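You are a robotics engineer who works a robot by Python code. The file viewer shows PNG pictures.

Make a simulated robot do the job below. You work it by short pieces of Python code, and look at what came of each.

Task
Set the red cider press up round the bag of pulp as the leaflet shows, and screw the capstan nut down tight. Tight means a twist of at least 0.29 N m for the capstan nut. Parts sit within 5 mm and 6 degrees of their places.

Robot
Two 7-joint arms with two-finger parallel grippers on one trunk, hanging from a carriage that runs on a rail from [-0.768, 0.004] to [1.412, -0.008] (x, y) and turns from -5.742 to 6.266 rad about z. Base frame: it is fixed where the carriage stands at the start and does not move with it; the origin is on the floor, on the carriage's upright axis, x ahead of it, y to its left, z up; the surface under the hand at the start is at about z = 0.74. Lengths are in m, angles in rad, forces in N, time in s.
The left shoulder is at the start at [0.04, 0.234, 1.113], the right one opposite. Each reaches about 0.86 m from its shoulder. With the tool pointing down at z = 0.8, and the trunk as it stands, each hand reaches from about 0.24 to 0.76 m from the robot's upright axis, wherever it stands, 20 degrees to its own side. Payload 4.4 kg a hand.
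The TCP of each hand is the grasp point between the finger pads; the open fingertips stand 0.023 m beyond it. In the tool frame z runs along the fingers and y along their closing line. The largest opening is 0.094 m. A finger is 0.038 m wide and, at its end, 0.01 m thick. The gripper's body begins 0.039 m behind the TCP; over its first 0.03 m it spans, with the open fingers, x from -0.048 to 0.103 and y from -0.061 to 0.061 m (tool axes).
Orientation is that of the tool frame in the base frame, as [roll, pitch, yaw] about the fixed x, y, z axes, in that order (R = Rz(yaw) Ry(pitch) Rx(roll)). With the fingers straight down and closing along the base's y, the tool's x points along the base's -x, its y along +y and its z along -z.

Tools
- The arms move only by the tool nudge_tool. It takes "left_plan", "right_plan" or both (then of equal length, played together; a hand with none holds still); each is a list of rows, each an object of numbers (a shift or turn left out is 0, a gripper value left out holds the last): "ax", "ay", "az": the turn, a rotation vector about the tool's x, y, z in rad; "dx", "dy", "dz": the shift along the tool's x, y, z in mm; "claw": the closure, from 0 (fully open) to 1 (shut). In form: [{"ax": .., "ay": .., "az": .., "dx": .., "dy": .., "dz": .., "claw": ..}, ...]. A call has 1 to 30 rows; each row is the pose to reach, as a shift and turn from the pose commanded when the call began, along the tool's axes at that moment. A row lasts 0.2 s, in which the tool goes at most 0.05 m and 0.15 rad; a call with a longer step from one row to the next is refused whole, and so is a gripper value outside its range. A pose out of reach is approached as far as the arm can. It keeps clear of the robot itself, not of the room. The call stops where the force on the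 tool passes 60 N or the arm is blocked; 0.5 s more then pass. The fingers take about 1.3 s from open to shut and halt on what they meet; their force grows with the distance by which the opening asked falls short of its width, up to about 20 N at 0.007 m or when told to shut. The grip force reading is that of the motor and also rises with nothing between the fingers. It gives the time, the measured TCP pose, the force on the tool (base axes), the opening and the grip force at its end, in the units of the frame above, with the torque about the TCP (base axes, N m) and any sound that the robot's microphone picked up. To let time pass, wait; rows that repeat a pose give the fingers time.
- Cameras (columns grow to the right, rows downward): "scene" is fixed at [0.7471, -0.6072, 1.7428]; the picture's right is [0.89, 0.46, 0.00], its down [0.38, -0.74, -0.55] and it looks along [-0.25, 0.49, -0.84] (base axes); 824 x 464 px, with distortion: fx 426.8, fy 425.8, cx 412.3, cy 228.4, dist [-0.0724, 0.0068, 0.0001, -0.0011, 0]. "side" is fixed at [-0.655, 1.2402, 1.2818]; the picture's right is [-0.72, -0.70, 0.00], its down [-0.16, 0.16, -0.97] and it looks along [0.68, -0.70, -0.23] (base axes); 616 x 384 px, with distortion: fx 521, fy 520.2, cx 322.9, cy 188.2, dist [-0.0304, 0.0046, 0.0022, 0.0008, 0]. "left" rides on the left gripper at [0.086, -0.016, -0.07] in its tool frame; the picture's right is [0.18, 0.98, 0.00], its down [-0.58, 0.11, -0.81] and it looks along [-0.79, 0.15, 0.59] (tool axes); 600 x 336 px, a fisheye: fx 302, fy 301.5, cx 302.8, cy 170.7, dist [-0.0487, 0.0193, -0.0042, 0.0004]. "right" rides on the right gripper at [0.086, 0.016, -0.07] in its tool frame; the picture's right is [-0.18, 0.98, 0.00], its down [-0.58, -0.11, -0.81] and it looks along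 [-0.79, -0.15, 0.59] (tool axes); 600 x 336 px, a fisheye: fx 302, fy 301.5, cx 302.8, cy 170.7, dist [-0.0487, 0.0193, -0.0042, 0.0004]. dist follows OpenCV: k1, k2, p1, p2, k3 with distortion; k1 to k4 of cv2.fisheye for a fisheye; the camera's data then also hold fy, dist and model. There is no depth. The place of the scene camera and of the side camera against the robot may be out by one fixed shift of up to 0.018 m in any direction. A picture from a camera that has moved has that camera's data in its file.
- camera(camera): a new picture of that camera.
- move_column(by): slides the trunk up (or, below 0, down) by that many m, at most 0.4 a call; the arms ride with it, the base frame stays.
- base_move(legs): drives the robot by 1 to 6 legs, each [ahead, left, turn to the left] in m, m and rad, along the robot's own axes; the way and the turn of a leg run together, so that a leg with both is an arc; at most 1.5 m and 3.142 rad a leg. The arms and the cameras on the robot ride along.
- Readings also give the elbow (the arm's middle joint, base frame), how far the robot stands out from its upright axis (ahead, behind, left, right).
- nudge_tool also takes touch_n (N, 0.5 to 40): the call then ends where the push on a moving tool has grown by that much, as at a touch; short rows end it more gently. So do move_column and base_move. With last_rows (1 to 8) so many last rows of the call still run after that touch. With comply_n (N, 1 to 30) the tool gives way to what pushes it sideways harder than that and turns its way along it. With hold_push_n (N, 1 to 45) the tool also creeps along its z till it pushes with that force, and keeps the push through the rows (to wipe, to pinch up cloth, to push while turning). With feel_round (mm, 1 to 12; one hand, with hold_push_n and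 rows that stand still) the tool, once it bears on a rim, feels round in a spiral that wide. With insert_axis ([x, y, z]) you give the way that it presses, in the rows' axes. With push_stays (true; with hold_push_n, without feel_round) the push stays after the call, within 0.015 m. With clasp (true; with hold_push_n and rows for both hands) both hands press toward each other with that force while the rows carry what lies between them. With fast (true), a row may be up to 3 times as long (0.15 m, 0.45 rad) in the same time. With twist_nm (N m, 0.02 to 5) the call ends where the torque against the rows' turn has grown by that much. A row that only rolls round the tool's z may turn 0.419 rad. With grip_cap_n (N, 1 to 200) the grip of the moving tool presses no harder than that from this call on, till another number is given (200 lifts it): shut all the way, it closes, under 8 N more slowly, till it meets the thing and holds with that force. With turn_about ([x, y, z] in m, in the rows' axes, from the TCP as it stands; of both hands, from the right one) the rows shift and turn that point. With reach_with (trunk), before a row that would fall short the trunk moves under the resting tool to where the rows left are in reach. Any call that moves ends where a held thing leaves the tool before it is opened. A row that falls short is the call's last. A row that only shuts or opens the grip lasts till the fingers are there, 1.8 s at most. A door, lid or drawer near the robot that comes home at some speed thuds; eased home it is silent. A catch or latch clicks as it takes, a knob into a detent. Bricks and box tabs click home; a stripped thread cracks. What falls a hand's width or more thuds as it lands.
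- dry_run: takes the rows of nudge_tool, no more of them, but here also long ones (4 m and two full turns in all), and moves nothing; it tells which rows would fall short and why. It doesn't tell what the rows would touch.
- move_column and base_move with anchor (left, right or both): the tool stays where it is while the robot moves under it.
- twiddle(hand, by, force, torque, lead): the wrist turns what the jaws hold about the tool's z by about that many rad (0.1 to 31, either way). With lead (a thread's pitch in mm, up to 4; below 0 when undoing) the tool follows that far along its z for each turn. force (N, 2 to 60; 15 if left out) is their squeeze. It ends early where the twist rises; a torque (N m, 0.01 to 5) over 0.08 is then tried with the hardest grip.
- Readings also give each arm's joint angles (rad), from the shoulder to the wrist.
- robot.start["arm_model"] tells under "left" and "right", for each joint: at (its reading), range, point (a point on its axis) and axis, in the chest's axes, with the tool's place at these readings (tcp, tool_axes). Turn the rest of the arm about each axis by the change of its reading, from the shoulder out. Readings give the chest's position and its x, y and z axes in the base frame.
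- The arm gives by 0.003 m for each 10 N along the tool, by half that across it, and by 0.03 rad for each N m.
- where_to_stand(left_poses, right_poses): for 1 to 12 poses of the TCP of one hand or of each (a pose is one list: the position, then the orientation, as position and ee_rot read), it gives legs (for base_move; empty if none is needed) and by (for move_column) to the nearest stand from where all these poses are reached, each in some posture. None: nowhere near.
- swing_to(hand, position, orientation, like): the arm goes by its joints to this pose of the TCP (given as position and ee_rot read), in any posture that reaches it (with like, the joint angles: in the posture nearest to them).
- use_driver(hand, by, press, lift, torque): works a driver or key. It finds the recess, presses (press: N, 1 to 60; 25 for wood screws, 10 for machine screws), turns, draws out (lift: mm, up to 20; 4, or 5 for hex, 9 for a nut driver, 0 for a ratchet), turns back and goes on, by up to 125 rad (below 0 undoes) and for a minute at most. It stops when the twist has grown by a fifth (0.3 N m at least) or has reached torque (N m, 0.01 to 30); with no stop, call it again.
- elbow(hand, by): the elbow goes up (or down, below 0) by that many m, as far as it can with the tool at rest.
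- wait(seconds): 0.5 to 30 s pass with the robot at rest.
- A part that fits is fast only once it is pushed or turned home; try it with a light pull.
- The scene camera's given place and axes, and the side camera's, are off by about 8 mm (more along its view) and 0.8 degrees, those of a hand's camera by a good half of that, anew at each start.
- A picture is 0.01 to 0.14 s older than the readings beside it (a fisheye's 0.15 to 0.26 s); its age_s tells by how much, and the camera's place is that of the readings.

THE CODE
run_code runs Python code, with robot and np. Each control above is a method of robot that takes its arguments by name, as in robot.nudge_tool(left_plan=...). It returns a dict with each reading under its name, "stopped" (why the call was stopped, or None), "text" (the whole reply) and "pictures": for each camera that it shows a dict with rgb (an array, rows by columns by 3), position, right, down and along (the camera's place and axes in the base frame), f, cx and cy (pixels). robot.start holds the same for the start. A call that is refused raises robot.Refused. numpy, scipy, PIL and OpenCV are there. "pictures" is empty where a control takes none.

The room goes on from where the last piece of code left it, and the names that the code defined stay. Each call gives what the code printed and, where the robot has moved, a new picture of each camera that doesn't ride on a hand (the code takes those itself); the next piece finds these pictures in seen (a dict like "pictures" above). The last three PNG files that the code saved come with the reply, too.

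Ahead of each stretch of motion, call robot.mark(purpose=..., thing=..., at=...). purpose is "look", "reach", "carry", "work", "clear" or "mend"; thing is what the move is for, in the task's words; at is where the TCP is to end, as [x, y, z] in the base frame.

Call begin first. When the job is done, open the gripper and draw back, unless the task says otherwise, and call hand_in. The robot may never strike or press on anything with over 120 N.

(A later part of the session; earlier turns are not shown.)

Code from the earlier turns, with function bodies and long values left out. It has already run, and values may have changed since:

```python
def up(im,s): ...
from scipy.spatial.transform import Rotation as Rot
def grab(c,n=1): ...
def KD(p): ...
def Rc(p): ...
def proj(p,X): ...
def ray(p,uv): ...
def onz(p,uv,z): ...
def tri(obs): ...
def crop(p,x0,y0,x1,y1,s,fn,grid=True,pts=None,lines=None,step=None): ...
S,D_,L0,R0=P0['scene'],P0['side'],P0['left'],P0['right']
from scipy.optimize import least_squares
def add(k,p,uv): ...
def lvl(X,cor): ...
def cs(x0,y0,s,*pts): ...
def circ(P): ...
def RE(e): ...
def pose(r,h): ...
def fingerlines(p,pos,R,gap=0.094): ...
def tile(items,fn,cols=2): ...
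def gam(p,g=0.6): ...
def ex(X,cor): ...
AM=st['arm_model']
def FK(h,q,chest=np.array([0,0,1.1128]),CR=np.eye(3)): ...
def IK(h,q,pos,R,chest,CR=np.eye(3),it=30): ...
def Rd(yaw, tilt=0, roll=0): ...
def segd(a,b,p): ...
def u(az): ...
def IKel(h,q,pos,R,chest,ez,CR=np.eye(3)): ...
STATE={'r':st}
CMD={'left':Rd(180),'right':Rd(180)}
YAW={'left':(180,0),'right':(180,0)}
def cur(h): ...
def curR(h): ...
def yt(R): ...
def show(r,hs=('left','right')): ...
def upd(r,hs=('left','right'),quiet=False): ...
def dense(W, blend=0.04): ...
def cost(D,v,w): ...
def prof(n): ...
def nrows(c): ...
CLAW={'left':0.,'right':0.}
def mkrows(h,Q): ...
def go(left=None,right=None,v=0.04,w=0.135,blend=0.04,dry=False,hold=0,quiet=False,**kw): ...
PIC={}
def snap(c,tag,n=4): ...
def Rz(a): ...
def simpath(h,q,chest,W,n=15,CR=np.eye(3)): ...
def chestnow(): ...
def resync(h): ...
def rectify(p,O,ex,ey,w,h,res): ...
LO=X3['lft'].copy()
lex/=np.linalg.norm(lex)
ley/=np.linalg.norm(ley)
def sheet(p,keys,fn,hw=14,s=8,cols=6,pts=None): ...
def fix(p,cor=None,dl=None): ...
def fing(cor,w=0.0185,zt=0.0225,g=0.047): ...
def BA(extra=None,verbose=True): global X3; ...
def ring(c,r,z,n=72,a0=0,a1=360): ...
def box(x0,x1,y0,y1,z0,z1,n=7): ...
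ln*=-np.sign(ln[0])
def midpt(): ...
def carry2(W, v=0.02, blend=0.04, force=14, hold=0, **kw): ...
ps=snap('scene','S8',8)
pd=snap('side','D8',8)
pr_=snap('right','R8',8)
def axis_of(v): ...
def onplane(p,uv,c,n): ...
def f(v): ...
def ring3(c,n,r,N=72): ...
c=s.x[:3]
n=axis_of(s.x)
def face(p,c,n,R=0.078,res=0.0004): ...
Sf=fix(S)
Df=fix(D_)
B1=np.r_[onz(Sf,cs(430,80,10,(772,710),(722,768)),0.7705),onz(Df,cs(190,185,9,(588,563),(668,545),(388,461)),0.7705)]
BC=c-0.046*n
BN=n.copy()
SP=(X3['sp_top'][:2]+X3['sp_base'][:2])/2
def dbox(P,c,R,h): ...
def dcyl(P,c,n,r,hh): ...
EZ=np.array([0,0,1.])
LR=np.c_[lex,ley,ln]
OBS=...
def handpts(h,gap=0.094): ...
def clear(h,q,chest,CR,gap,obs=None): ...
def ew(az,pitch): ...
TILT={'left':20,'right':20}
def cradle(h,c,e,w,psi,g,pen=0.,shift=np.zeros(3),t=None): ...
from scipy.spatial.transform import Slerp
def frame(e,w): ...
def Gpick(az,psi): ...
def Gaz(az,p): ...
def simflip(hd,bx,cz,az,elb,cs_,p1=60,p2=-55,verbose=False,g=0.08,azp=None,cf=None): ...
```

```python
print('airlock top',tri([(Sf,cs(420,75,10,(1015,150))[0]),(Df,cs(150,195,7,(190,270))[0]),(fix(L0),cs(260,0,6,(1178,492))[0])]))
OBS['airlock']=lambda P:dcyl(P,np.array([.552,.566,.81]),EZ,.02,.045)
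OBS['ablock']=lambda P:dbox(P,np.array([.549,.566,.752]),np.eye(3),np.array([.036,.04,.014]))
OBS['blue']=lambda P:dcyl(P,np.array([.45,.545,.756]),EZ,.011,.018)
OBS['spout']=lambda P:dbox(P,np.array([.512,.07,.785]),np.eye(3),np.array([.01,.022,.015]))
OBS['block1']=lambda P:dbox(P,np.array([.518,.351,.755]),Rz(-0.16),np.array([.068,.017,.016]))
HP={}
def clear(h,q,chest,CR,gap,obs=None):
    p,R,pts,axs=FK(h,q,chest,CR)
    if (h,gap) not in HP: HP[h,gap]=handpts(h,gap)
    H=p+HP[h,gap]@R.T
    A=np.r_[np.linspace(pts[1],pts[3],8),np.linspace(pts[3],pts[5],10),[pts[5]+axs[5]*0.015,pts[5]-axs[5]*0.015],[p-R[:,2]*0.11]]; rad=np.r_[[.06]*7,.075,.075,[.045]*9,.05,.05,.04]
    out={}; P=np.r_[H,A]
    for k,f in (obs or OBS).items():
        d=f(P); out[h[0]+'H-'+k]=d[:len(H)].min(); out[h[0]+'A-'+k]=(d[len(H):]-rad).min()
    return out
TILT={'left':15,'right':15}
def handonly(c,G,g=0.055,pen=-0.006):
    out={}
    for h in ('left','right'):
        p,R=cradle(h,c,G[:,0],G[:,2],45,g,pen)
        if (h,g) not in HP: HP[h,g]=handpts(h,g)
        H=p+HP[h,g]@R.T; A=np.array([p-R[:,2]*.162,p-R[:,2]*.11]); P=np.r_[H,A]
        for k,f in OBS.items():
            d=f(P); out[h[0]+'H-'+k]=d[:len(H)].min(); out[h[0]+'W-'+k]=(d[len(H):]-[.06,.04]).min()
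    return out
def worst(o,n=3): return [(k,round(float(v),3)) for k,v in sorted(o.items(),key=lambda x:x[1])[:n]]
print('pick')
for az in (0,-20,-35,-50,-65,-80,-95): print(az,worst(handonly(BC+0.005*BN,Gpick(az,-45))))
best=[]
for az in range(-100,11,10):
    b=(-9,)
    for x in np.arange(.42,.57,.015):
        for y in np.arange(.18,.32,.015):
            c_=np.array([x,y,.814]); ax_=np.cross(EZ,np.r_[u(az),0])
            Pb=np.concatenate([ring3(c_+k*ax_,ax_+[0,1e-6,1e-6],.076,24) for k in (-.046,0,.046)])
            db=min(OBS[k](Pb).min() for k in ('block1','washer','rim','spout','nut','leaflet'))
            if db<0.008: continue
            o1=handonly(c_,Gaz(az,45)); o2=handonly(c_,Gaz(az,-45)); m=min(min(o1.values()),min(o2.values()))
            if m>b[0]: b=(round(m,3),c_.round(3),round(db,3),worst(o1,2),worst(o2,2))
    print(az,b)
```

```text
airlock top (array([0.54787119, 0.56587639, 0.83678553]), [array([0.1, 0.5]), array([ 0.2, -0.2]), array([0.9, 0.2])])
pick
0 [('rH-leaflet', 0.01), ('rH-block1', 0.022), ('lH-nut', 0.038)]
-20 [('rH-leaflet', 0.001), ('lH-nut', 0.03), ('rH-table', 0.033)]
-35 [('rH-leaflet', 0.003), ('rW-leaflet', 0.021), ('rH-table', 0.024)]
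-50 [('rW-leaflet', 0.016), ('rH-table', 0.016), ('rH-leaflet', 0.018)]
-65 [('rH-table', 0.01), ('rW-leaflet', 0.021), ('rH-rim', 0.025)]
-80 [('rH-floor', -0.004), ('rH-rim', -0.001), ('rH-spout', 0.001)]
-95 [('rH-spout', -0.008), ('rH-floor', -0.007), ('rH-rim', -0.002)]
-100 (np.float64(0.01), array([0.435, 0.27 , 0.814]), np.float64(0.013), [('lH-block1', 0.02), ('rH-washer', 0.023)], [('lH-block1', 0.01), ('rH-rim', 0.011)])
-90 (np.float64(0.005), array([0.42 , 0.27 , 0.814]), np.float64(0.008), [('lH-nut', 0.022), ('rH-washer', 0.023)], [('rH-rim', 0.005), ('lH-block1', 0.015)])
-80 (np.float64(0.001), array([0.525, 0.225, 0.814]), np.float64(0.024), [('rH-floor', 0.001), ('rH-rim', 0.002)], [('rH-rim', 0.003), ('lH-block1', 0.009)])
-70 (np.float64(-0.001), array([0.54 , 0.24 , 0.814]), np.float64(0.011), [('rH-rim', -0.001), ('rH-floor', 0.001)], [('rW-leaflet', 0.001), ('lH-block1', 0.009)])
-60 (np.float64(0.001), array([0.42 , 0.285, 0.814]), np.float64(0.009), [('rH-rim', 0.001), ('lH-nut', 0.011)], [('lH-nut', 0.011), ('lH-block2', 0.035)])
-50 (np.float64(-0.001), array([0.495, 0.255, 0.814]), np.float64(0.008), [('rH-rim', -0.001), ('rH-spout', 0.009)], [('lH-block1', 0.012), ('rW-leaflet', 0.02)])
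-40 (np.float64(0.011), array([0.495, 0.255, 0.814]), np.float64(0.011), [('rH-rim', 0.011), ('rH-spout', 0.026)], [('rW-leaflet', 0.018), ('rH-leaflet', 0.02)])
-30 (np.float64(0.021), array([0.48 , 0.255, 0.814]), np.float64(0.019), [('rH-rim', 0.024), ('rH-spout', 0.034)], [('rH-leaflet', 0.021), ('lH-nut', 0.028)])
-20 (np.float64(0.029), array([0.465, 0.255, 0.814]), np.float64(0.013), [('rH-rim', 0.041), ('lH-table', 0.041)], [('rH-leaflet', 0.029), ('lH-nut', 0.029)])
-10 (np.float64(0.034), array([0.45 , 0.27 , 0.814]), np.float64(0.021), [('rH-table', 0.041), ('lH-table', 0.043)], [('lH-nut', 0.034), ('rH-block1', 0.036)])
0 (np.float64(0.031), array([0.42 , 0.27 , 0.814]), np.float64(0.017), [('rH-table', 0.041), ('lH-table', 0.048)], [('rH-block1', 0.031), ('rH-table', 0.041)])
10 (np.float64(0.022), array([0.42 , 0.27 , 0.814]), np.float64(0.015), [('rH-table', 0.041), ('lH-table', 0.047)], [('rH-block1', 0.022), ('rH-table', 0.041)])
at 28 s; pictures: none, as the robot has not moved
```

```python
for az in (0,10,20,30): print(az,worst(handonly(BC+0.005*BN,Gpick(az,-45))))
def simflip(hd,bx,cz,az,elb,cs_,p1=45,p2=-45,verbose=False,g=0.055,azp=0):
    chest=np.array([bx,0,cz]); CR=Rz(np.radians(hd)); cs_=np.array(cs_)
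    G0=Gpick(azp,p1-90); c0=BC+0.005*BN
    seq=[(c0+[0,0,.1],G0),(c0,G0),(cs_+[0,0,.025],Gaz(az,10)),(cs_,Gaz(az,p1)),(cs_+[0,0,.01],Gaz(az,0)),(cs_,Gaz(az,p2)),(cs_+[0,0,.03],Gaz(az,p2+45)),(cs_+[0,0,.03],Gaz(az,p2+90))]
    for h in ('left','right'):
        q=np.array([1.0,.6,-1.6,1.8,1.,-1.2,0]); G=seq[0][1]; pos,R=cradle(h,seq[0][0],G[:,0],G[:,2],45,g)
        q,e=IK(h,q,pos,R,chest,CR,80); q,e=IKel(h,q,pos,R,chest,FK(h,q,chest,CR)[2][3][2]+elb,CR)
        mc={}; mq=9; me=0; ms=0; m6=9; rg=np.array(AM[h]['range'])
        for j,((c0_,G0_),(c1,G1)) in enumerate(zip(seq[:-1],seq[1:])):
            sl=Slerp([0,1],Rot.from_matrix([G0_,G1]))
            for s in np.linspace(0,1,7)[1:]:
                G=sl(s).as_matrix(); pos,R=cradle(h,c0_+(c1-c0_)*s,G[:,0],G[:,2],45,g,-0.004); q2,e=IK(h,q,pos,R,chest,CR); ms=max(ms,np.abs(q2-q).max()); q=q2; me=max(me,e); mq=min(mq,np.minimum(q-rg[:,0],rg[:,1]-q).min()); m6=min(m6,abs(q[5]))
                for k,v in clear(h,q,chest,CR,g).items():
                    if k[1]=='A' and v<mc.get(k,(9,))[0]: mc[k]=(round(float(v),3),j+1)
            if verbose: print('  ',h,j+1,q.round(2),FK(h,q,chest,CR)[2][3].round(2))
        w=sorted(mc.items(),key=lambda x:x[1])[:3]
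        print(hd,bx,cz,az,h,'err %.3f lim %.2f step %.2f q6 %.2f'%(me,mq,ms,m6),w)
for hd,bx,cz in ((80,.41,1.40),(80,.41,1.46),(70,.33,1.40),(60,.28,1.38),(60,.22,1.36),(75,.30,1.38)):
    simflip(hd,bx,cz,-8,0.0,(.455,.265,.814),verbose=(hd==70))
```

```text
0 [('rH-leaflet', 0.01), ('rH-block1', 0.022), ('lH-nut', 0.038)]
10 [('rH-block1', 0.021), ('rH-leaflet', 0.022), ('lH-table', 0.036)]
20 [('rH-block1', 0.025), ('lH-table', 0.03), ('rH-leaflet', 0.04)]
30 [('lH-table', 0.024), ('rH-block1', 0.029), ('lH-washer', 0.039)]
80 0.41 1.4 -8 left err 0.000 lim 0.52 step 0.23 q6 0.87 [('lA-nut', (0.092, 5)), ('lA-washer', (0.117, 3)), ('lA-block2', (0.121, 5))]
80 0.41 1.4 -8 right err 0.000 lim 0.54 step 0.23 q6 0.88 [('rA-leaflet', (0.013, 3)), ('rA-rim', (0.063, 3)), ('rA-floor', (0.084, 3))]
80 0.41 1.46 -8 left err 0.000 lim 0.63 step 0.27 q6 0.73 [('lA-nut', (0.092, 5)), ('lA-washer', (0.117, 3)), ('lA-block2', (0.121, 5))]
80 0.41 1.46 -8 right err 0.000 lim 0.62 step 0.26 q6 0.75 [('rA-leaflet', (0.049, 3)), ('rA-rim', (0.063, 3)), ('rA-floor', (0.084, 3))]
   left 1 [ 0.64  0.47 -1.61  1.53  1.28 -0.9  -0.19] [0.06 0.36 1.12]
   left 2 [ 0.58  0.58 -1.72  1.92  0.26 -1.09  0.28] [0.02 0.35 1.12]
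   left 3 [ 0.39  0.48 -1.8   1.75 -0.56 -1.3   0.49] [0.03 0.29 1.08]
   left 4 [ 0.62  0.57 -1.73  1.84  0.52 -0.98  0.18] [0.02 0.36 1.13]
   left 5 [ 0.7   0.46 -1.68  1.36  1.76 -1.07 -0.59] [0.07 0.37 1.13]
   left 6 [ 0.74  0.57 -1.85  1.9   0.53 -0.98  0.29] [0.03 0.38 1.15]
   left 7 [ 0.52  0.48 -1.94  1.86 -0.48 -1.42  0.54] [0.04 0.32 1.09]
70 0.33 1.4 -8 left err 0.000 lim 0.57 step 0.24 q6 0.84 [('lA-nut', (0.092, 5)), ('lA-washer', (0.117, 3)), ('lA-block2', (0.121, 5))]
   right 1 [ 0.84  0.46 -1.74  1.29  1.53 -1.21 -1.03] [0.78 0.15 1.16]
   right 2 [ 0.7   0.71 -1.74  1.87  0.56 -0.85 -0.32] [0.84 0.06 1.16]
   right 3 [ 0.27  0.72 -1.48  1.77 -0.57 -0.67  0.07] [ 0.8  -0.04  1.11]
   right 4 [ 0.79  0.65 -1.82  1.76  0.85 -0.84 -0.43] [0.83 0.09 1.17]
   right 5 [ 0.84  0.37 -1.81  1.16  1.81 -1.33 -0.97] [0.75 0.17 1.15]
   right 6 [ 0.88  0.65 -1.91  1.82  0.85 -0.83 -0.35] [0.84 0.11 1.19]
   right 7 [ 0.42  0.76 -1.66  1.88 -0.53 -0.78  0.14] [ 0.83 -0.01  1.13]
70 0.33 1.4 -8 right err 0.000 lim 0.59 step 0.26 q6 0.67 [('rA-leaflet', (0.05, 4)), ('rA-rim', (0.062, 3)), ('rA-floor', (0.083, 3))]
60 0.28 1.38 -8 left err 0.000 lim 0.41 step 0.23 q6 0.83 [('lA-nut', (0.092, 5)), ('lA-washer', (0.117, 3)), ('lA-block2', (0.121, 5))]
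60 0.28 1.38 -8 right err 0.000 lim 0.55 step 0.24 q6 0.51 [('rA-rim', (0.063, 3)), ('rA-leaflet', (0.071, 1)), ('rA-floor', (0.083, 3))]
60 0.22 1.36 -8 left err 0.000 lim 0.35 step 0.21 q6 0.90 [('lA-nut', (0.092, 5)), ('lA-washer', (0.117, 3)), ('lA-block2', (0.121, 5))]
60 0.22 1.36 -8 right err 0.000 lim 0.51 step 0.25 q6 0.41 [('rA-rim', (0.063, 3)), ('rA-leaflet', (0.071, 1)), ('rA-floor', (0.084, 3))]
75 0.3 1.38 -8 left err 0.000 lim 0.54 step 0.21 q6 0.93 [('lA-nut', (0.092, 5)), ('lA-washer', (0.117, 3)), ('lA-block2', (0.121, 5))]
75 0.3 1.38 -8 right err 0.000 lim 0.50 step 0.26 q6 0.69 [('rA-leaflet', (0.053, 3)), ('rA-rim', (0.062, 3)), ('rA-floor', (0.083, 3))]
at 28 s; pictures: none, as the robot has not moved
```

```python
def drive(x,hd,**kw):
    r=STATE['r']; ch,CR=chestnow(); h0=np.arctan2(CR[1,0],CR[0,0]); th=np.radians(hd)-h0
    d=Rz(-h0)[:2,:2]@np.array([x-ch[0],-0.0055*(x-ch[0])])
    if abs(th)>1e-4:
        V=np.array([[np.sin(th),-(1-np.cos(th))],[1-np.cos(th),np.sin(th)]])/th; d=np.linalg.solve(V,d)
    print('leg',d.round(4),round(th,4))
    r=upd(robot.base_move(legs=[[float(d[0]),float(d[1]),float(th)]],**kw)); ch,CR=chestnow(); h1=np.arctan2(CR[1,0],CR[0,0]); print('chest',ch,np.degrees(h1).round(2))
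    if not kw.get('anchor'):
        for h in CMD: CMD[h]=Rz(h1-h0)@CMD[h]; YAW[h]=(YAW[h][0]+np.degrees(h1-h0),YAW[h][1])
    return r
G0=Gpick(8,-45); c0=BC+0.005*BN
pR,RR=cradle('right',c0,G0[:,0],G0[:,2],45,0.055); pL,RL=cradle('left',c0,G0[:,0],G0[:,2],45,0.055)
robot.mark(purpose='mend',thing='bag of pulp',at=pR.tolist())
r=upd(robot.move_column(by=0.13))
r=drive(0.30,72)
a=snap('left','L9',4); b=snap('right','R9',4)
up(a['rgb'],2).save('a.png'); up(b['rgb'],2).save('b.png')
```

```text
t 30.0 stopped: None
  left [0.4868, -0.0237, 1.2222] yaw/tilt/roll [126.11, 7.91, -0.02] F [0.5, -0.5, 0.1] M [0.03, -0.01, -0.01] gap 0.0941 grip 0.0 elbow [0.5125, 0.3085, 1.308] q [1.333, 0.079, -1.4, 2.098, 1.335, -1.726, 0.82]
  right [0.5399, -0.097, 1.2212] yaw/tilt/roll [-54.03, 7.91, 0.03] F [-0.5, 0.5, 0.2] M [0.0, -0.02, 0.01] gap 0.0938 grip 0.1 elbow [0.5509, -0.436, 1.4404] q [1.803, 0.888, -1.866, 2.367, -1.471, 1.271, 2.581]
leg [ 0.1098 -0.0993] 1.0532
t 32.9 stopped: None
  left [0.483, 0.2703, 1.2224] yaw/tilt/roll [-174.01, 7.79, -0.02] F [-0.7, -0.1, 0.9] M [-0.02, 0.0, -0.02] gap 0.0941 grip 0.1 elbow [0.2053, 0.46, 1.3085] q [1.333, 0.077, -1.4, 2.098, 1.333, -1.726, 0.82]
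  right [0.5723, 0.279, 1.2222] yaw/tilt/roll [5.9, 7.96, 0.03] F [-0.2, 0.3, 0.6] M [0.01, -0.01, 0.01] gap 0.0938 grip 0.1 elbow [0.8709, 0.1172, 1.4409] q [1.805, 0.888, -1.864, 2.365, -1.47, 1.272, 2.58]
chest [ 0.2972 -0.0015  1.3895] 71.51
at 33 s; pictures: scene, side, a.png, b.png
```

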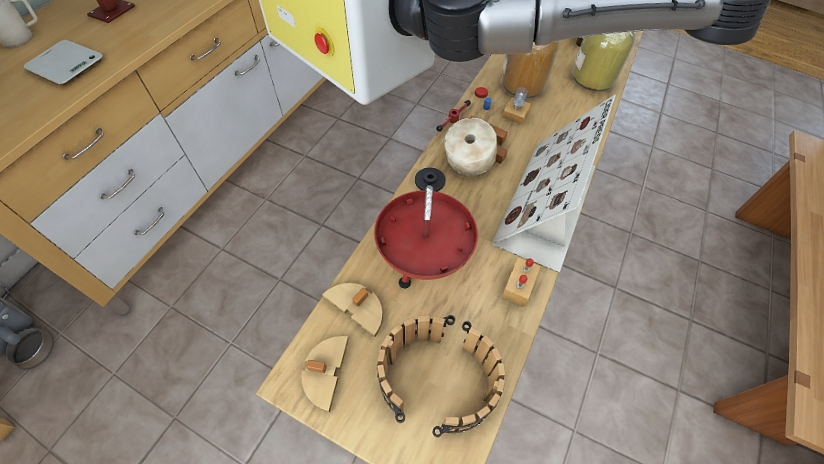

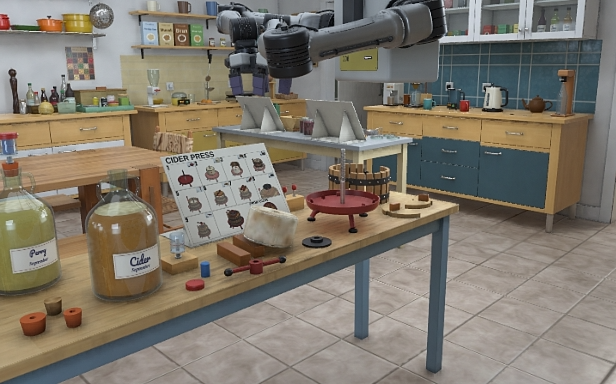

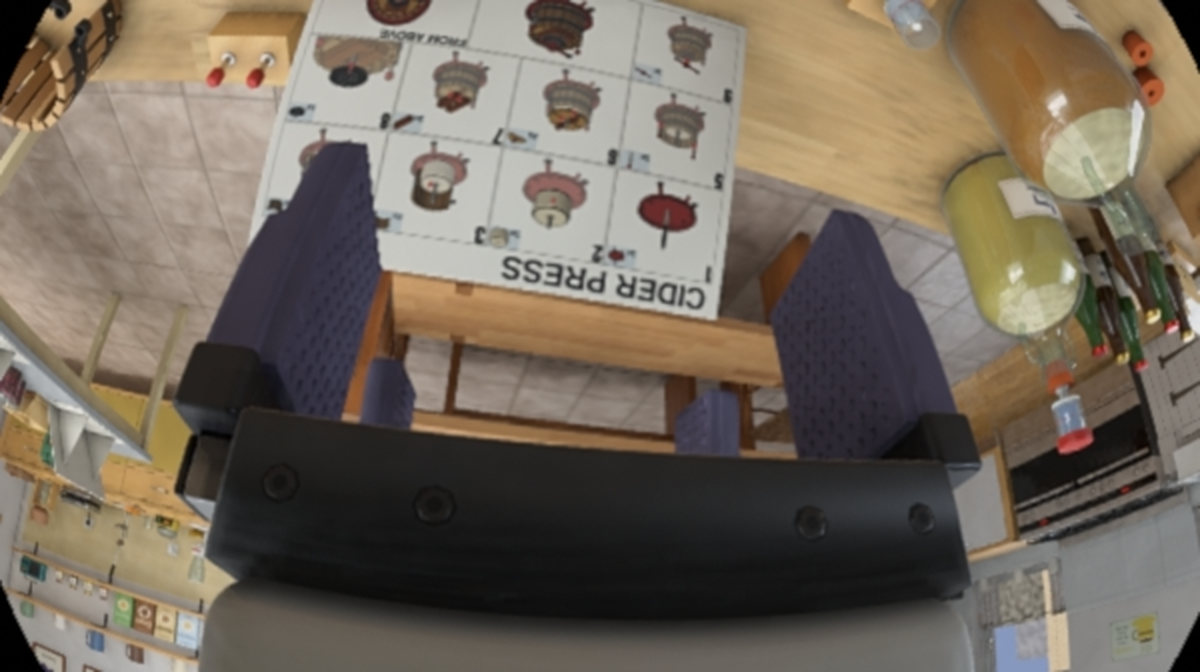

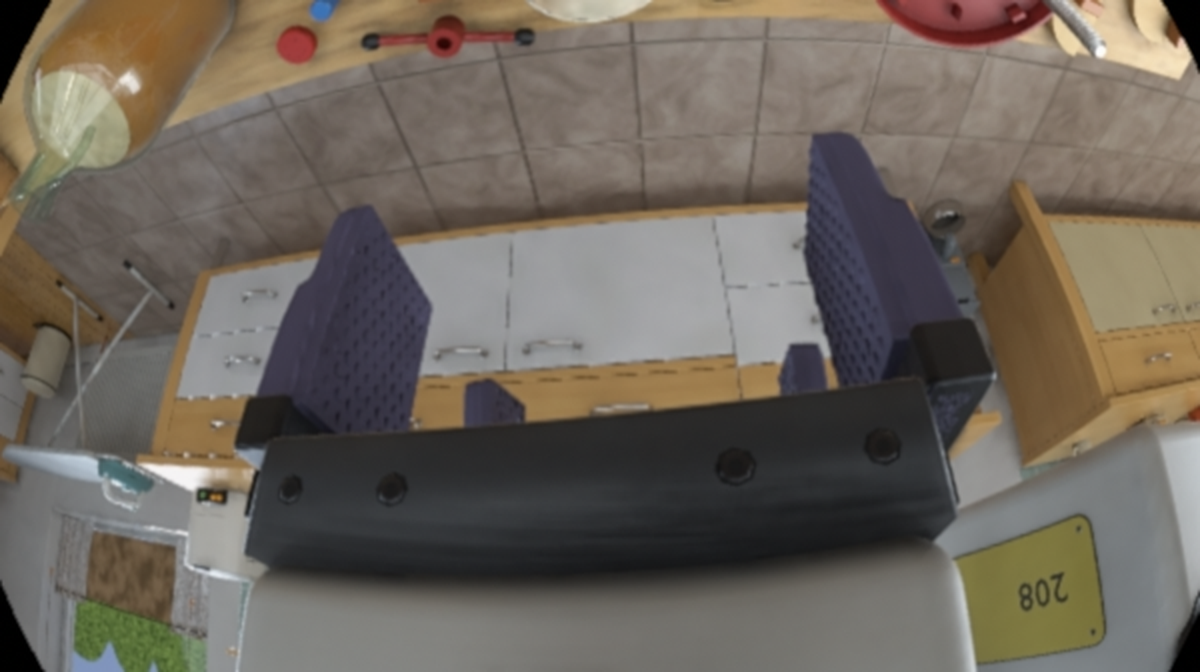

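```python
ps9=snap('scene','S9',8)
c=BC+0.046*BN
crop(ps9,435,108,515,188,14,'a.png',lines=[proj(fix(ps9),ring3(c-k*BN,BN,0.0735)) for k in (0,0.092)])
def mv(left=None,right=None,v=0.04,w=0.135,blend=0.04,dry=False,hold=0,quiet=False,base=None,**kw):
    # waypoints (pos,R or None,claw or None)
    Ds={}
    for h,W in (('left',left),('right',right)):
        if W is None: continue
        p0=cur(h) if base is None else np.array(base[h]); full=[np.r_[0,0,0,0,0,0,CLAW[h]]]; Rl=CMD[h]
        for x in W:
            x=list(x)+[None]*(3-len(x)); Rl=Rl if x[1] is None else x[1]
            a=Rot.from_matrix(CMD[h].T@Rl).as_rotvec(); n_=np.linalg.norm(a)
            if n_>1e-6:
                a2=a*(1-2*np.pi/n_)
                if np.linalg.norm(a2-full[-1][3:6])<np.linalg.norm(a-full[-1][3:6]): a=a2
            full.append(np.r_[np.array(x[0],float)-p0,a,full[-1][6] if x[2] is None else x[2]])
        D=dense(full,blend); d=np.diff(D,axis=0)
        Ds[h]=(D,np.r_[0,np.cumsum(np.maximum(np.maximum(np.linalg.norm(d[:,:3],axis=1)/v,np.linalg.norm(d[:,3:6],axis=1)/w),1e-6))])
    n=max(nrows(c[-1]) for D,c in Ds.values()); s=prof(n)[0]
    Qs={h:np.array([np.interp(s*c[-1],c,D[:,k]) for k in range(7)]).T for h,(D,c) in Ds.items()}
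    if hold: Qs={h:np.r_[Q,[Q[-1]]*hold] for h,Q in Qs.items()}
    Ps={h:[(q[:3],CMD[h]@Rot.from_rotvec(q[3:6]).as_matrix(),q[6]) for q in Q] for h,Q in Qs.items()}
    return play(Ps,dry,quiet,**kw)
def rowsof(h,P,d0=np.zeros(3)):
    rows=[]; prev=np.zeros(3)
    for d,R,cl in P:
        d=CMD[h].T@(d-d0)*1000; a=Rot.from_matrix(CMD[h].T@R).as_rotvec(); n=np.linalg.norm(a)
        if n>1e-6:
            a2=a*(1-2*np.pi/n)
            if np.linalg.norm(a2-prev)<np.linalg.norm(a-prev): a=a2
        prev=a; rows.append(dict(dx=float(d[0]),dy=float(d[1]),dz=float(d[2]),ax=float(a[0]),ay=float(a[1]),az=float(a[2]),claw=float(np.clip(cl,0,1))))
    return rows
def play(Ps,dry=False,quiet=False,**kw):
    n=len(next(iter(Ps.values())))
    if dry:
        idx=np.unique(np.linspace(0,n-1,min(n,30)).round().astype(int))
        r=robot.dry_run(**{h+'_plan':rowsof(h,[P[i] for i in idx]) for h,P in Ps.items()}); print(n,'rows:',r['text']); return r
    for i in range(0,n,30):
        r=robot.nudge_tool(**{h+'_plan':rowsof(h,P[i:i+30],P[i-1][0] if i else np.zeros(3)) for h,P in Ps.items()},**kw)
        upd(r,list(Ps),quiet)
        for h,P in Ps.items():
            e=P[i:i+30][-1]
            if r['stopped'] and np.abs(e[1]-CMD[h]).max()>2e-3: CMD[h]=curR(h)
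            else: CMD[h]=e[1]
            CLAW[h]=e[2]
        if r['stopped']: break
    return STATE['r']
def qnow(h): return np.array(STATE['r'][h+'_joint angles'])
chest,CR=chestnow()
preR=pR+0.09*G0[:,2]+0.006*G0[:,0]; preL=pL+0.09*G0[:,2]-0.01*G0[:,0]
hovR=np.array([0.60,0.30,1.10])
q,e=IK('right',[0.9,.5,-1.7,1.6,1.5,-1.3,-0.9],hovR,RR,chest,CR,60); q,e=IKel('right',q,hovR,RR,chest,1.32,CR); print(q.round(2),e); qsw=q
q0=qnow('right')
for s in np.linspace(0,1,9):
    qq=q0+(q-q0)*s; p,R,pts,_=FK('right',qq,chest,CR); print(p.round(3),pts[3].round(2),worst(clear('right',qq,chest,CR,0.094),1))
print(preL,preR)
r=mv(left=[(preL,RL,0.415)],dry=True)
```

```text
[ 1.34  0.77 -1.71  1.93  1.79 -1.57 -0.8 ] 6.172333033571675e-09
[0.572 0.28  1.222] [0.87 0.12 1.44] [('rH-leaflet', 0.279)]
[0.5   0.276 1.242] [0.87 0.12 1.43] [('rH-leaflet', 0.286)]
[0.457 0.311 1.282] [0.87 0.13 1.41] [('rH-leaflet', 0.311)]
[0.455 0.377 1.305] [0.86 0.14 1.4 ] [('rH-jug', 0.298)]
[0.489 0.442 1.286] [0.86 0.14 1.38] [('rH-jug', 0.261)]
[0.538 0.472 1.226] [0.86 0.15 1.37] [('rH-jug', 0.219)]
[0.578 0.448 1.152] [0.86 0.15 1.35] [('rH-jug', 0.182)]
[0.597 0.38  1.102] [0.85 0.15 1.34] [('rH-leaflet', 0.166)]
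[0.6 0.3 1.1] [0.85 0.15 1.32] [('rH-leaflet', 0.153)]
[0.37489718 0.3153452  0.8975294 ] [0.58105928 0.34263805 0.90862729]
11 rows: every row is in reach
at 33 s; pictures: scene, side, a.png
```

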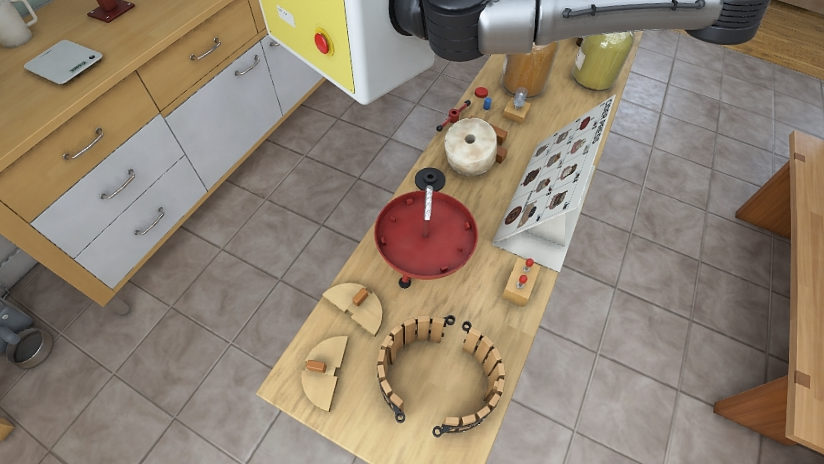

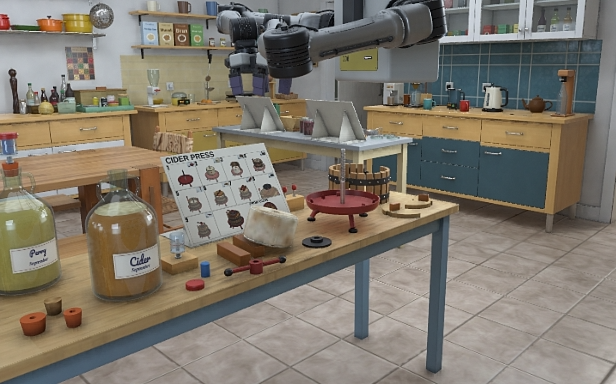

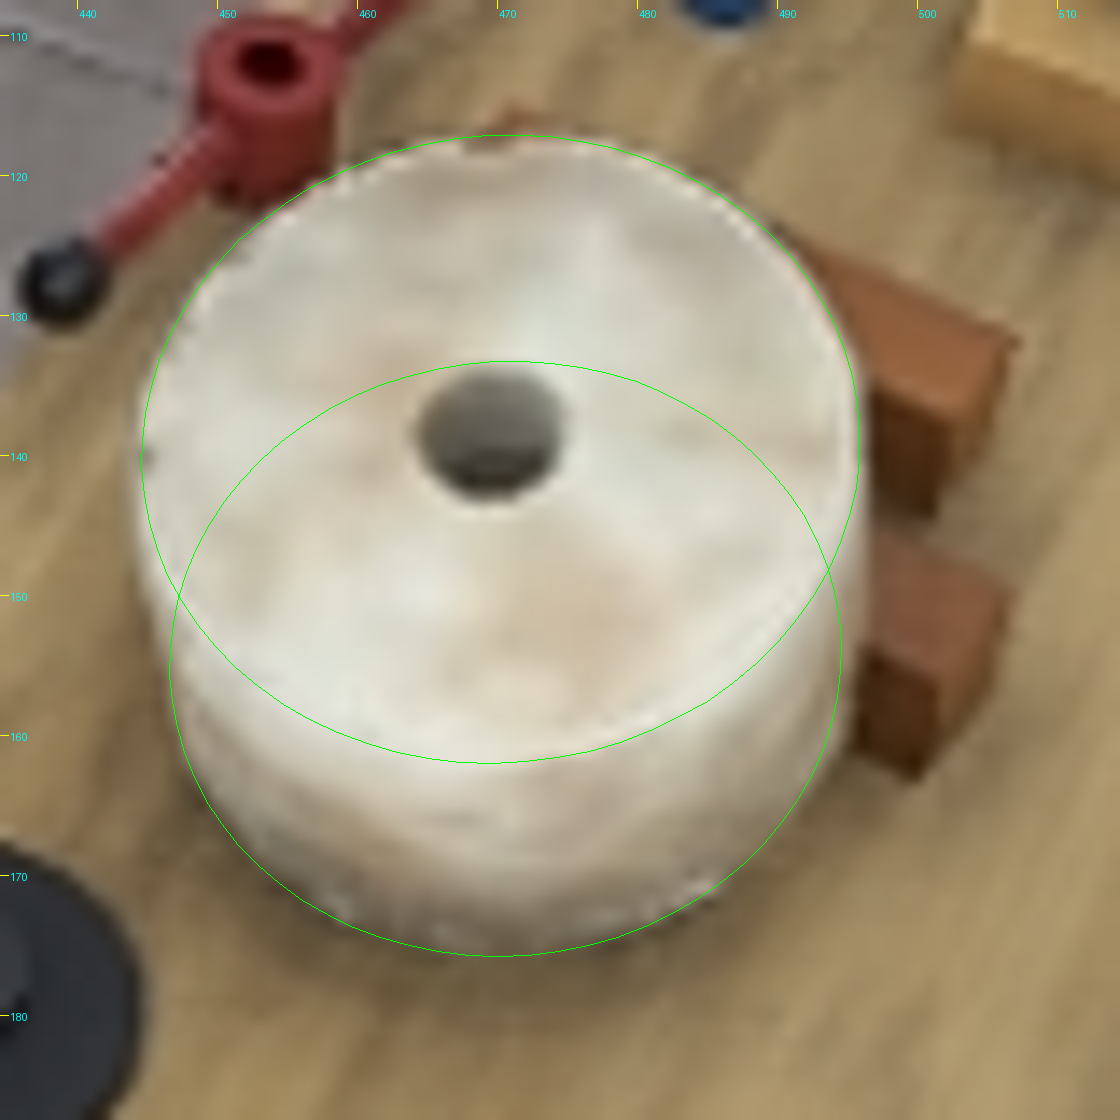

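```python
r=mv(left=[(preL+[0,0.02,0.1],RL,0.415),(preL,RL,0.415)])
hovR=preR+[0,0.0,0.03]
q,e=IK('right',qsw,hovR,RR,chest,CR,60); q,e=IKel('right',q,hovR,RR,chest,1.255,CR); print(q.round(2),e,FK('right',q,chest,CR)[2][3])
ok=True
for s in np.linspace(0,1,9):
    qq=q0+(q-q0)*s; p,R,pts,_=FK('right',qq,chest,CR); w_=worst(clear('right',qq,chest,CR,0.094),1); print(p.round(3),pts[3].round(2),w_); ok&=w_[0][1]>0.04
if ok:
    r=upd(robot.swing_to(hand='right',position=hovR.tolist(),orientation=Rot.from_matrix(RR).as_euler('xyz').tolist(),like=q.tolist())); CMD['right']=RR
    a=snap('left','L10',4); b=snap('right','R10',4)
    up(a['rgb'],2).save('a.png'); up(b['rgb'],2).save('b.png')
```

```text
t 35.6 stopped: None
  left [0.3747, 0.3147, 0.8984] yaw/tilt/roll [-165.18, 16.1, -27.84] F [0.3, -0.1, 0.6] M [-0.02, -0.01, -0.01] gap 0.0558 grip 0.0 elbow [0.006, 0.3704, 1.1313] q [0.705, 0.525, -1.515, 1.73, 1.255, -0.972, 0.012]
   | left joints allow a turn about the tool's z of: [3.142, -3.665]
[ 1.2   0.52 -1.92  1.49  1.72 -1.31 -1.01] 5.685099890850864e-09 [0.78221021 0.20835108 1.25499754]
[0.572 0.28  1.222] [0.87 0.12 1.44] [('rH-leaflet', 0.279)]
[0.505 0.287 1.225] [0.86 0.14 1.42] [('rH-leaflet', 0.273)]
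[0.462 0.333 1.241] [0.86 0.15 1.4 ] [('rH-leaflet', 0.283)]
[0.455 0.407 1.239] [0.85 0.17 1.38] [('rH-jug', 0.237)]
[0.484 0.479 1.197] [0.84 0.18 1.36] [('rH-jug', 0.184)]
[0.531 0.512 1.118] [0.82 0.19 1.33] [('rH-jug', 0.108)]
[0.573 0.491 1.029] [0.81 0.2  1.31] [('rH-jug', 0.089)]
[0.591 0.424 0.962] [0.8  0.21 1.28] [('rH-leaflet', 0.094)]
[0.581 0.343 0.939] [0.78 0.21 1.25] [('rH-leaflet', 0.082)]
t 40.5 stopped: None
  left [0.3747, 0.3148, 0.8988] yaw/tilt/roll [-165.07, 16.21, -27.77] F [-0.2, -0.3, -0.3] M [-0.02, 0.01, 0.01] gap 0.0558 grip 0.0 elbow [0.0042, 0.371, 1.1337] q [0.705, 0.525, -1.515, 1.73, 1.255, -0.972, 0.014]
  right [0.5816, 0.3396, 0.9395] yaw/tilt/roll [0.29, 9.91, 27.77] F [0.1, 0.0, 0.3] M [-0.01, 0.02, -0.02] gap 0.0938 grip 0.1 elbow [0.7828, 0.2036, 1.2481] q [1.159, 0.527, -1.866, 1.492, 1.681, -1.347, -1.002]
at 41 s; pictures: scene, side, a.png, b.png
```

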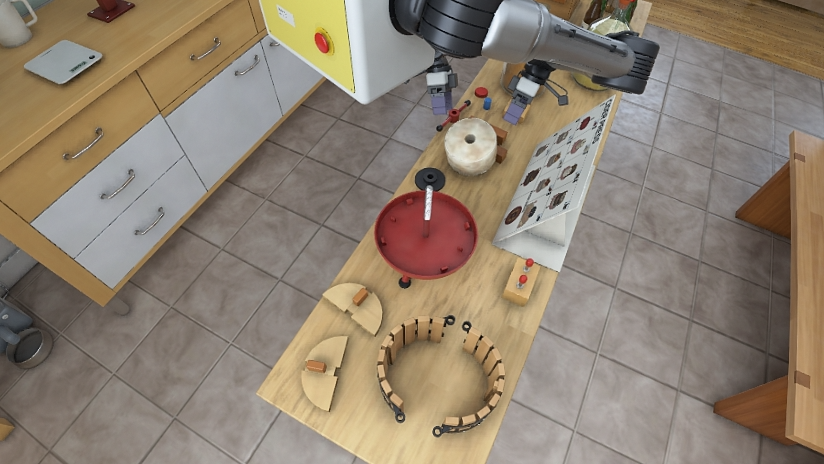

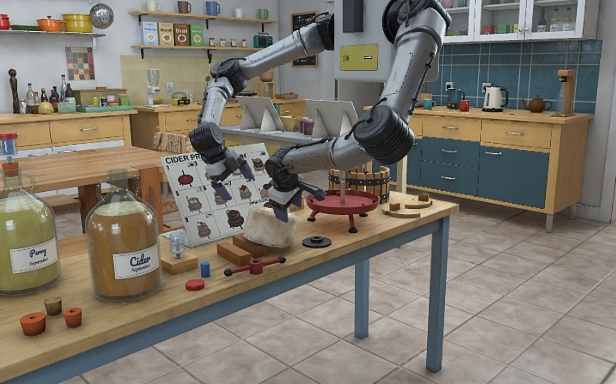

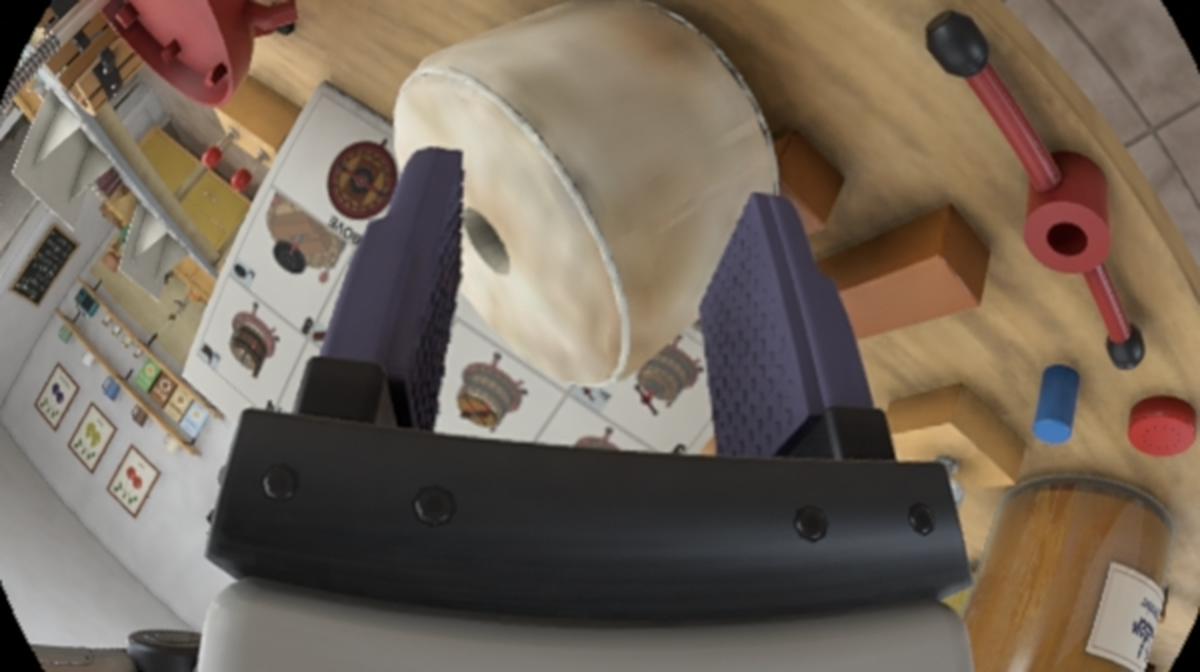

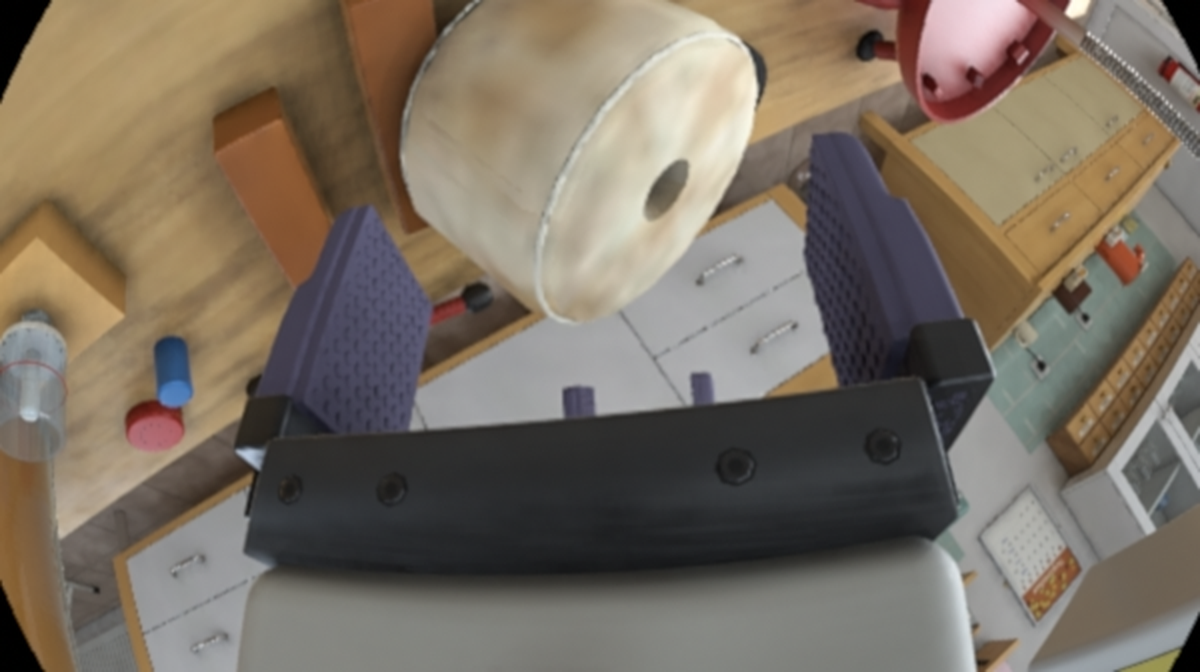

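```python
def fitbag(obs,c,n,free_h=False,r=0.0725,hh=0.0435):
    # obs: (pic, side +1/-1, points); seams at +-hh along n
    A=Rot.align_vectors([n],[EZ])[0].as_matrix()
    def un(v): m=A@np.array([v[3],v[4],1.]); return v[:3],m/np.linalg.norm(m)
    def f(v):
        c_,n_=un(v); o=[]
        for p,sg,pts in obs:
            U=proj(fix(p),ring3(c_+sg*v[6]*n_,n_,v[5],720))
            for q in pts:
                i=np.argmin(np.linalg.norm(U-q,axis=1)); t=U[(i+1)%720]-U[i-1]; t/=np.linalg.norm(t); d=q-U[i]; o.append(t[0]*d[1]-t[1]*d[0])
        k=1/0.005 if free_h else 1/0.0002
        return np.r_[o,(v[5]-r)*k,(v[6]-hh)*k]
    s=least_squares(f,np.r_[c,0,0,r,hh],x_scale=[1,1,1,10,10,1,1],diff_step=None,loss='soft_l1'); c_,n_=un(s.x)
    print('centre',c_.round(4),'axis',n_.round(4),'r,hh',s.x[5:].round(4),'rms',np.sqrt((s.fun**2).mean()).round(2)); return c_,n_,s.x[5],s.x[6]
A2=lambda *p:np.array(cs(0,0,2,*p))
c_,n_,rs,hs=fitbag([(PIC['L10'],1,A2((428,68),(480,92),(540,143),(590,215),(620,290),(626,350),(605,382),(550,374),(480,314),(398,120))),(PIC['L10'],-1,A2((660,7),(710,42),(750,95),(772,150))),
 (PIC['R10'],1,A2((720,35),(660,52),(600,118),(560,185),(541,250),(543,300),(570,321),(630,299),(700,231),(749,140),(756,80))),(PIC['R10'],-1,A2((470,5),(430,55),(408,105),(403,160)))],BC,BN,True)
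print(BC,BN)
tile([crop(p,170,0,420,210,3,'t.jpg',lines=[proj(fix(p),ring3(c_+k*hs*n_,n_,rs)) for k in (1,-1)]) for p in (PIC['L10'],PIC['R10'])],'a.png')
```

```text
centre [0.4906 0.2827 0.8051] axis [-0.0644 -0.2833  0.9569] r,hh [0.073  0.0439] rms 1.64
[0.49158258 0.28175558 0.80405226] [-0.01196042 -0.29779793  0.954554  ]
at 41 s; pictures: a.png
```

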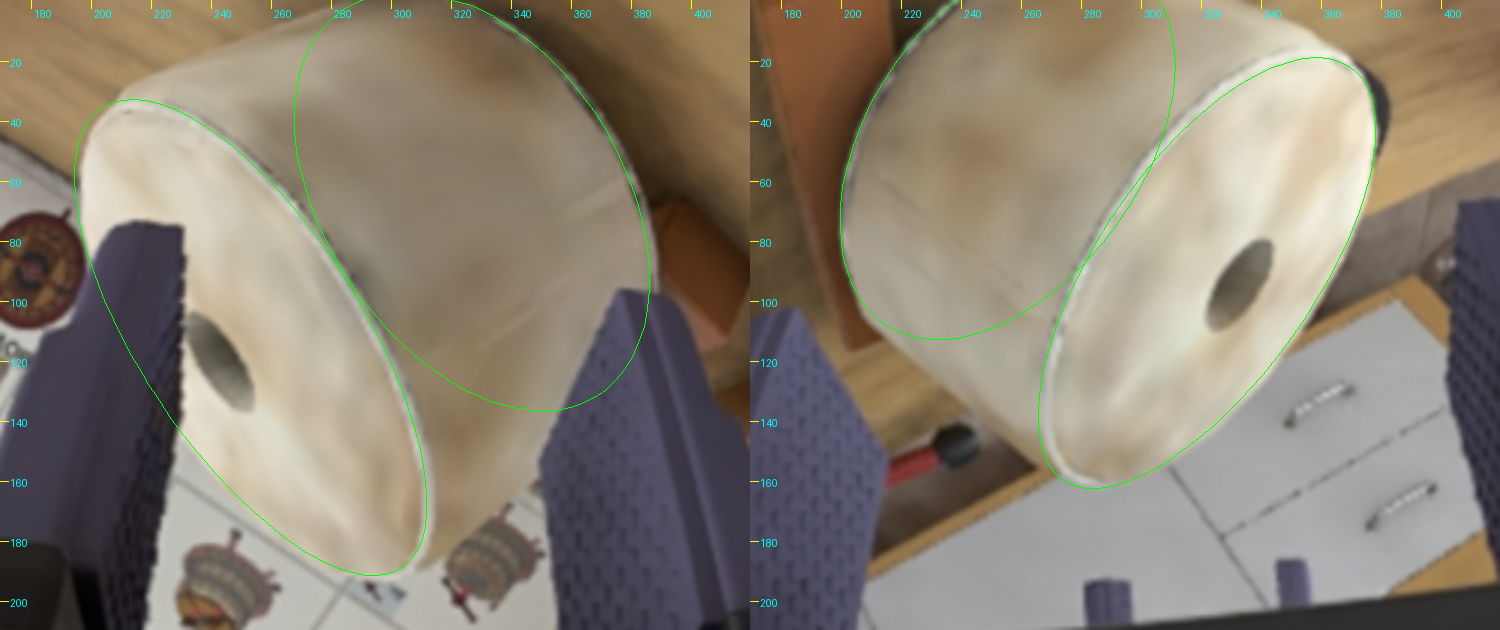

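```python
BC=np.array([.491,.282,.8048]); BN=np.array([-.05,-.287,.957]); BN/=np.linalg.norm(BN)
G0=Gpick(8,-45); c0=BC+0.002*BN; e0=G0[:,0]; w0=G0[:,2]
pR,RR=cradle('right',c0,e0,w0,45,0.055); pL,RL=cradle('left',c0,e0,w0,45,0.055)
print(worst(handonly(c0,G0,0.055,-0.007),4),e0,w0)
# standoff needed on the way in: the leading finger passes the bag's widest line
r=mv(left=[(pL-0.009*e0+0.05*w0,RL,0.415),(pL-0.007*e0,RL)],right=[(pR+0.009*e0+0.075*w0,RR,0.415),(pR+0.007*e0,RR)],v=0.018,blend=0.02)
print('err',cur('left')-(pL-0.007*e0),cur('right')-(pR+0.007*e0))
a=snap('left','L11',4); b=snap('right','R11',4)
up(a['rgb'],2).save('a.png'); up(b['rgb'],2).save('b.png')
```

```text
[('rH-leaflet', 0.023), ('rH-block1', 0.023), ('lH-table', 0.03), ('lH-nut', 0.039)] [0.98798377 0.12606121 0.08942399] [-0.13875897  0.46862355  0.87243218]
t 42.8 stopped: None
  left [0.3884, 0.2755, 0.8101] yaw/tilt/roll [-164.73, 17.99, -28.77] F [-0.4, -0.1, -0.4] M [-0.02, 0.03, -0.02] gap 0.0558 grip 0.0 elbow [0.0324, 0.3307, 1.0911] q [0.565, 0.408, -1.543, 1.487, 1.23, -0.82, -0.14]
  right [0.589, 0.3048, 0.8302] yaw/tilt/roll [0.34, 7.91, 28.67] F [-0.8, 0.2, -0.1] M [0.0, 0.01, 0.0] gap 0.0554 grip 0.1 elbow [0.7539, 0.1894, 1.1872] q [0.983, 0.456, -1.922, 1.272, 1.597, -1.22, -1.096]
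   | left joints allow a turn about the tool's z of: [2.967, -3.84]
   | right joints allow a turn about the tool's z of: [4.014, -1.92]
err [ 0.00174042 -0.00086663 -0.00217468] [-0.0014379   0.0024324  -0.00051898]
at 43 s; pictures: scene, side, a.png, b.png
```

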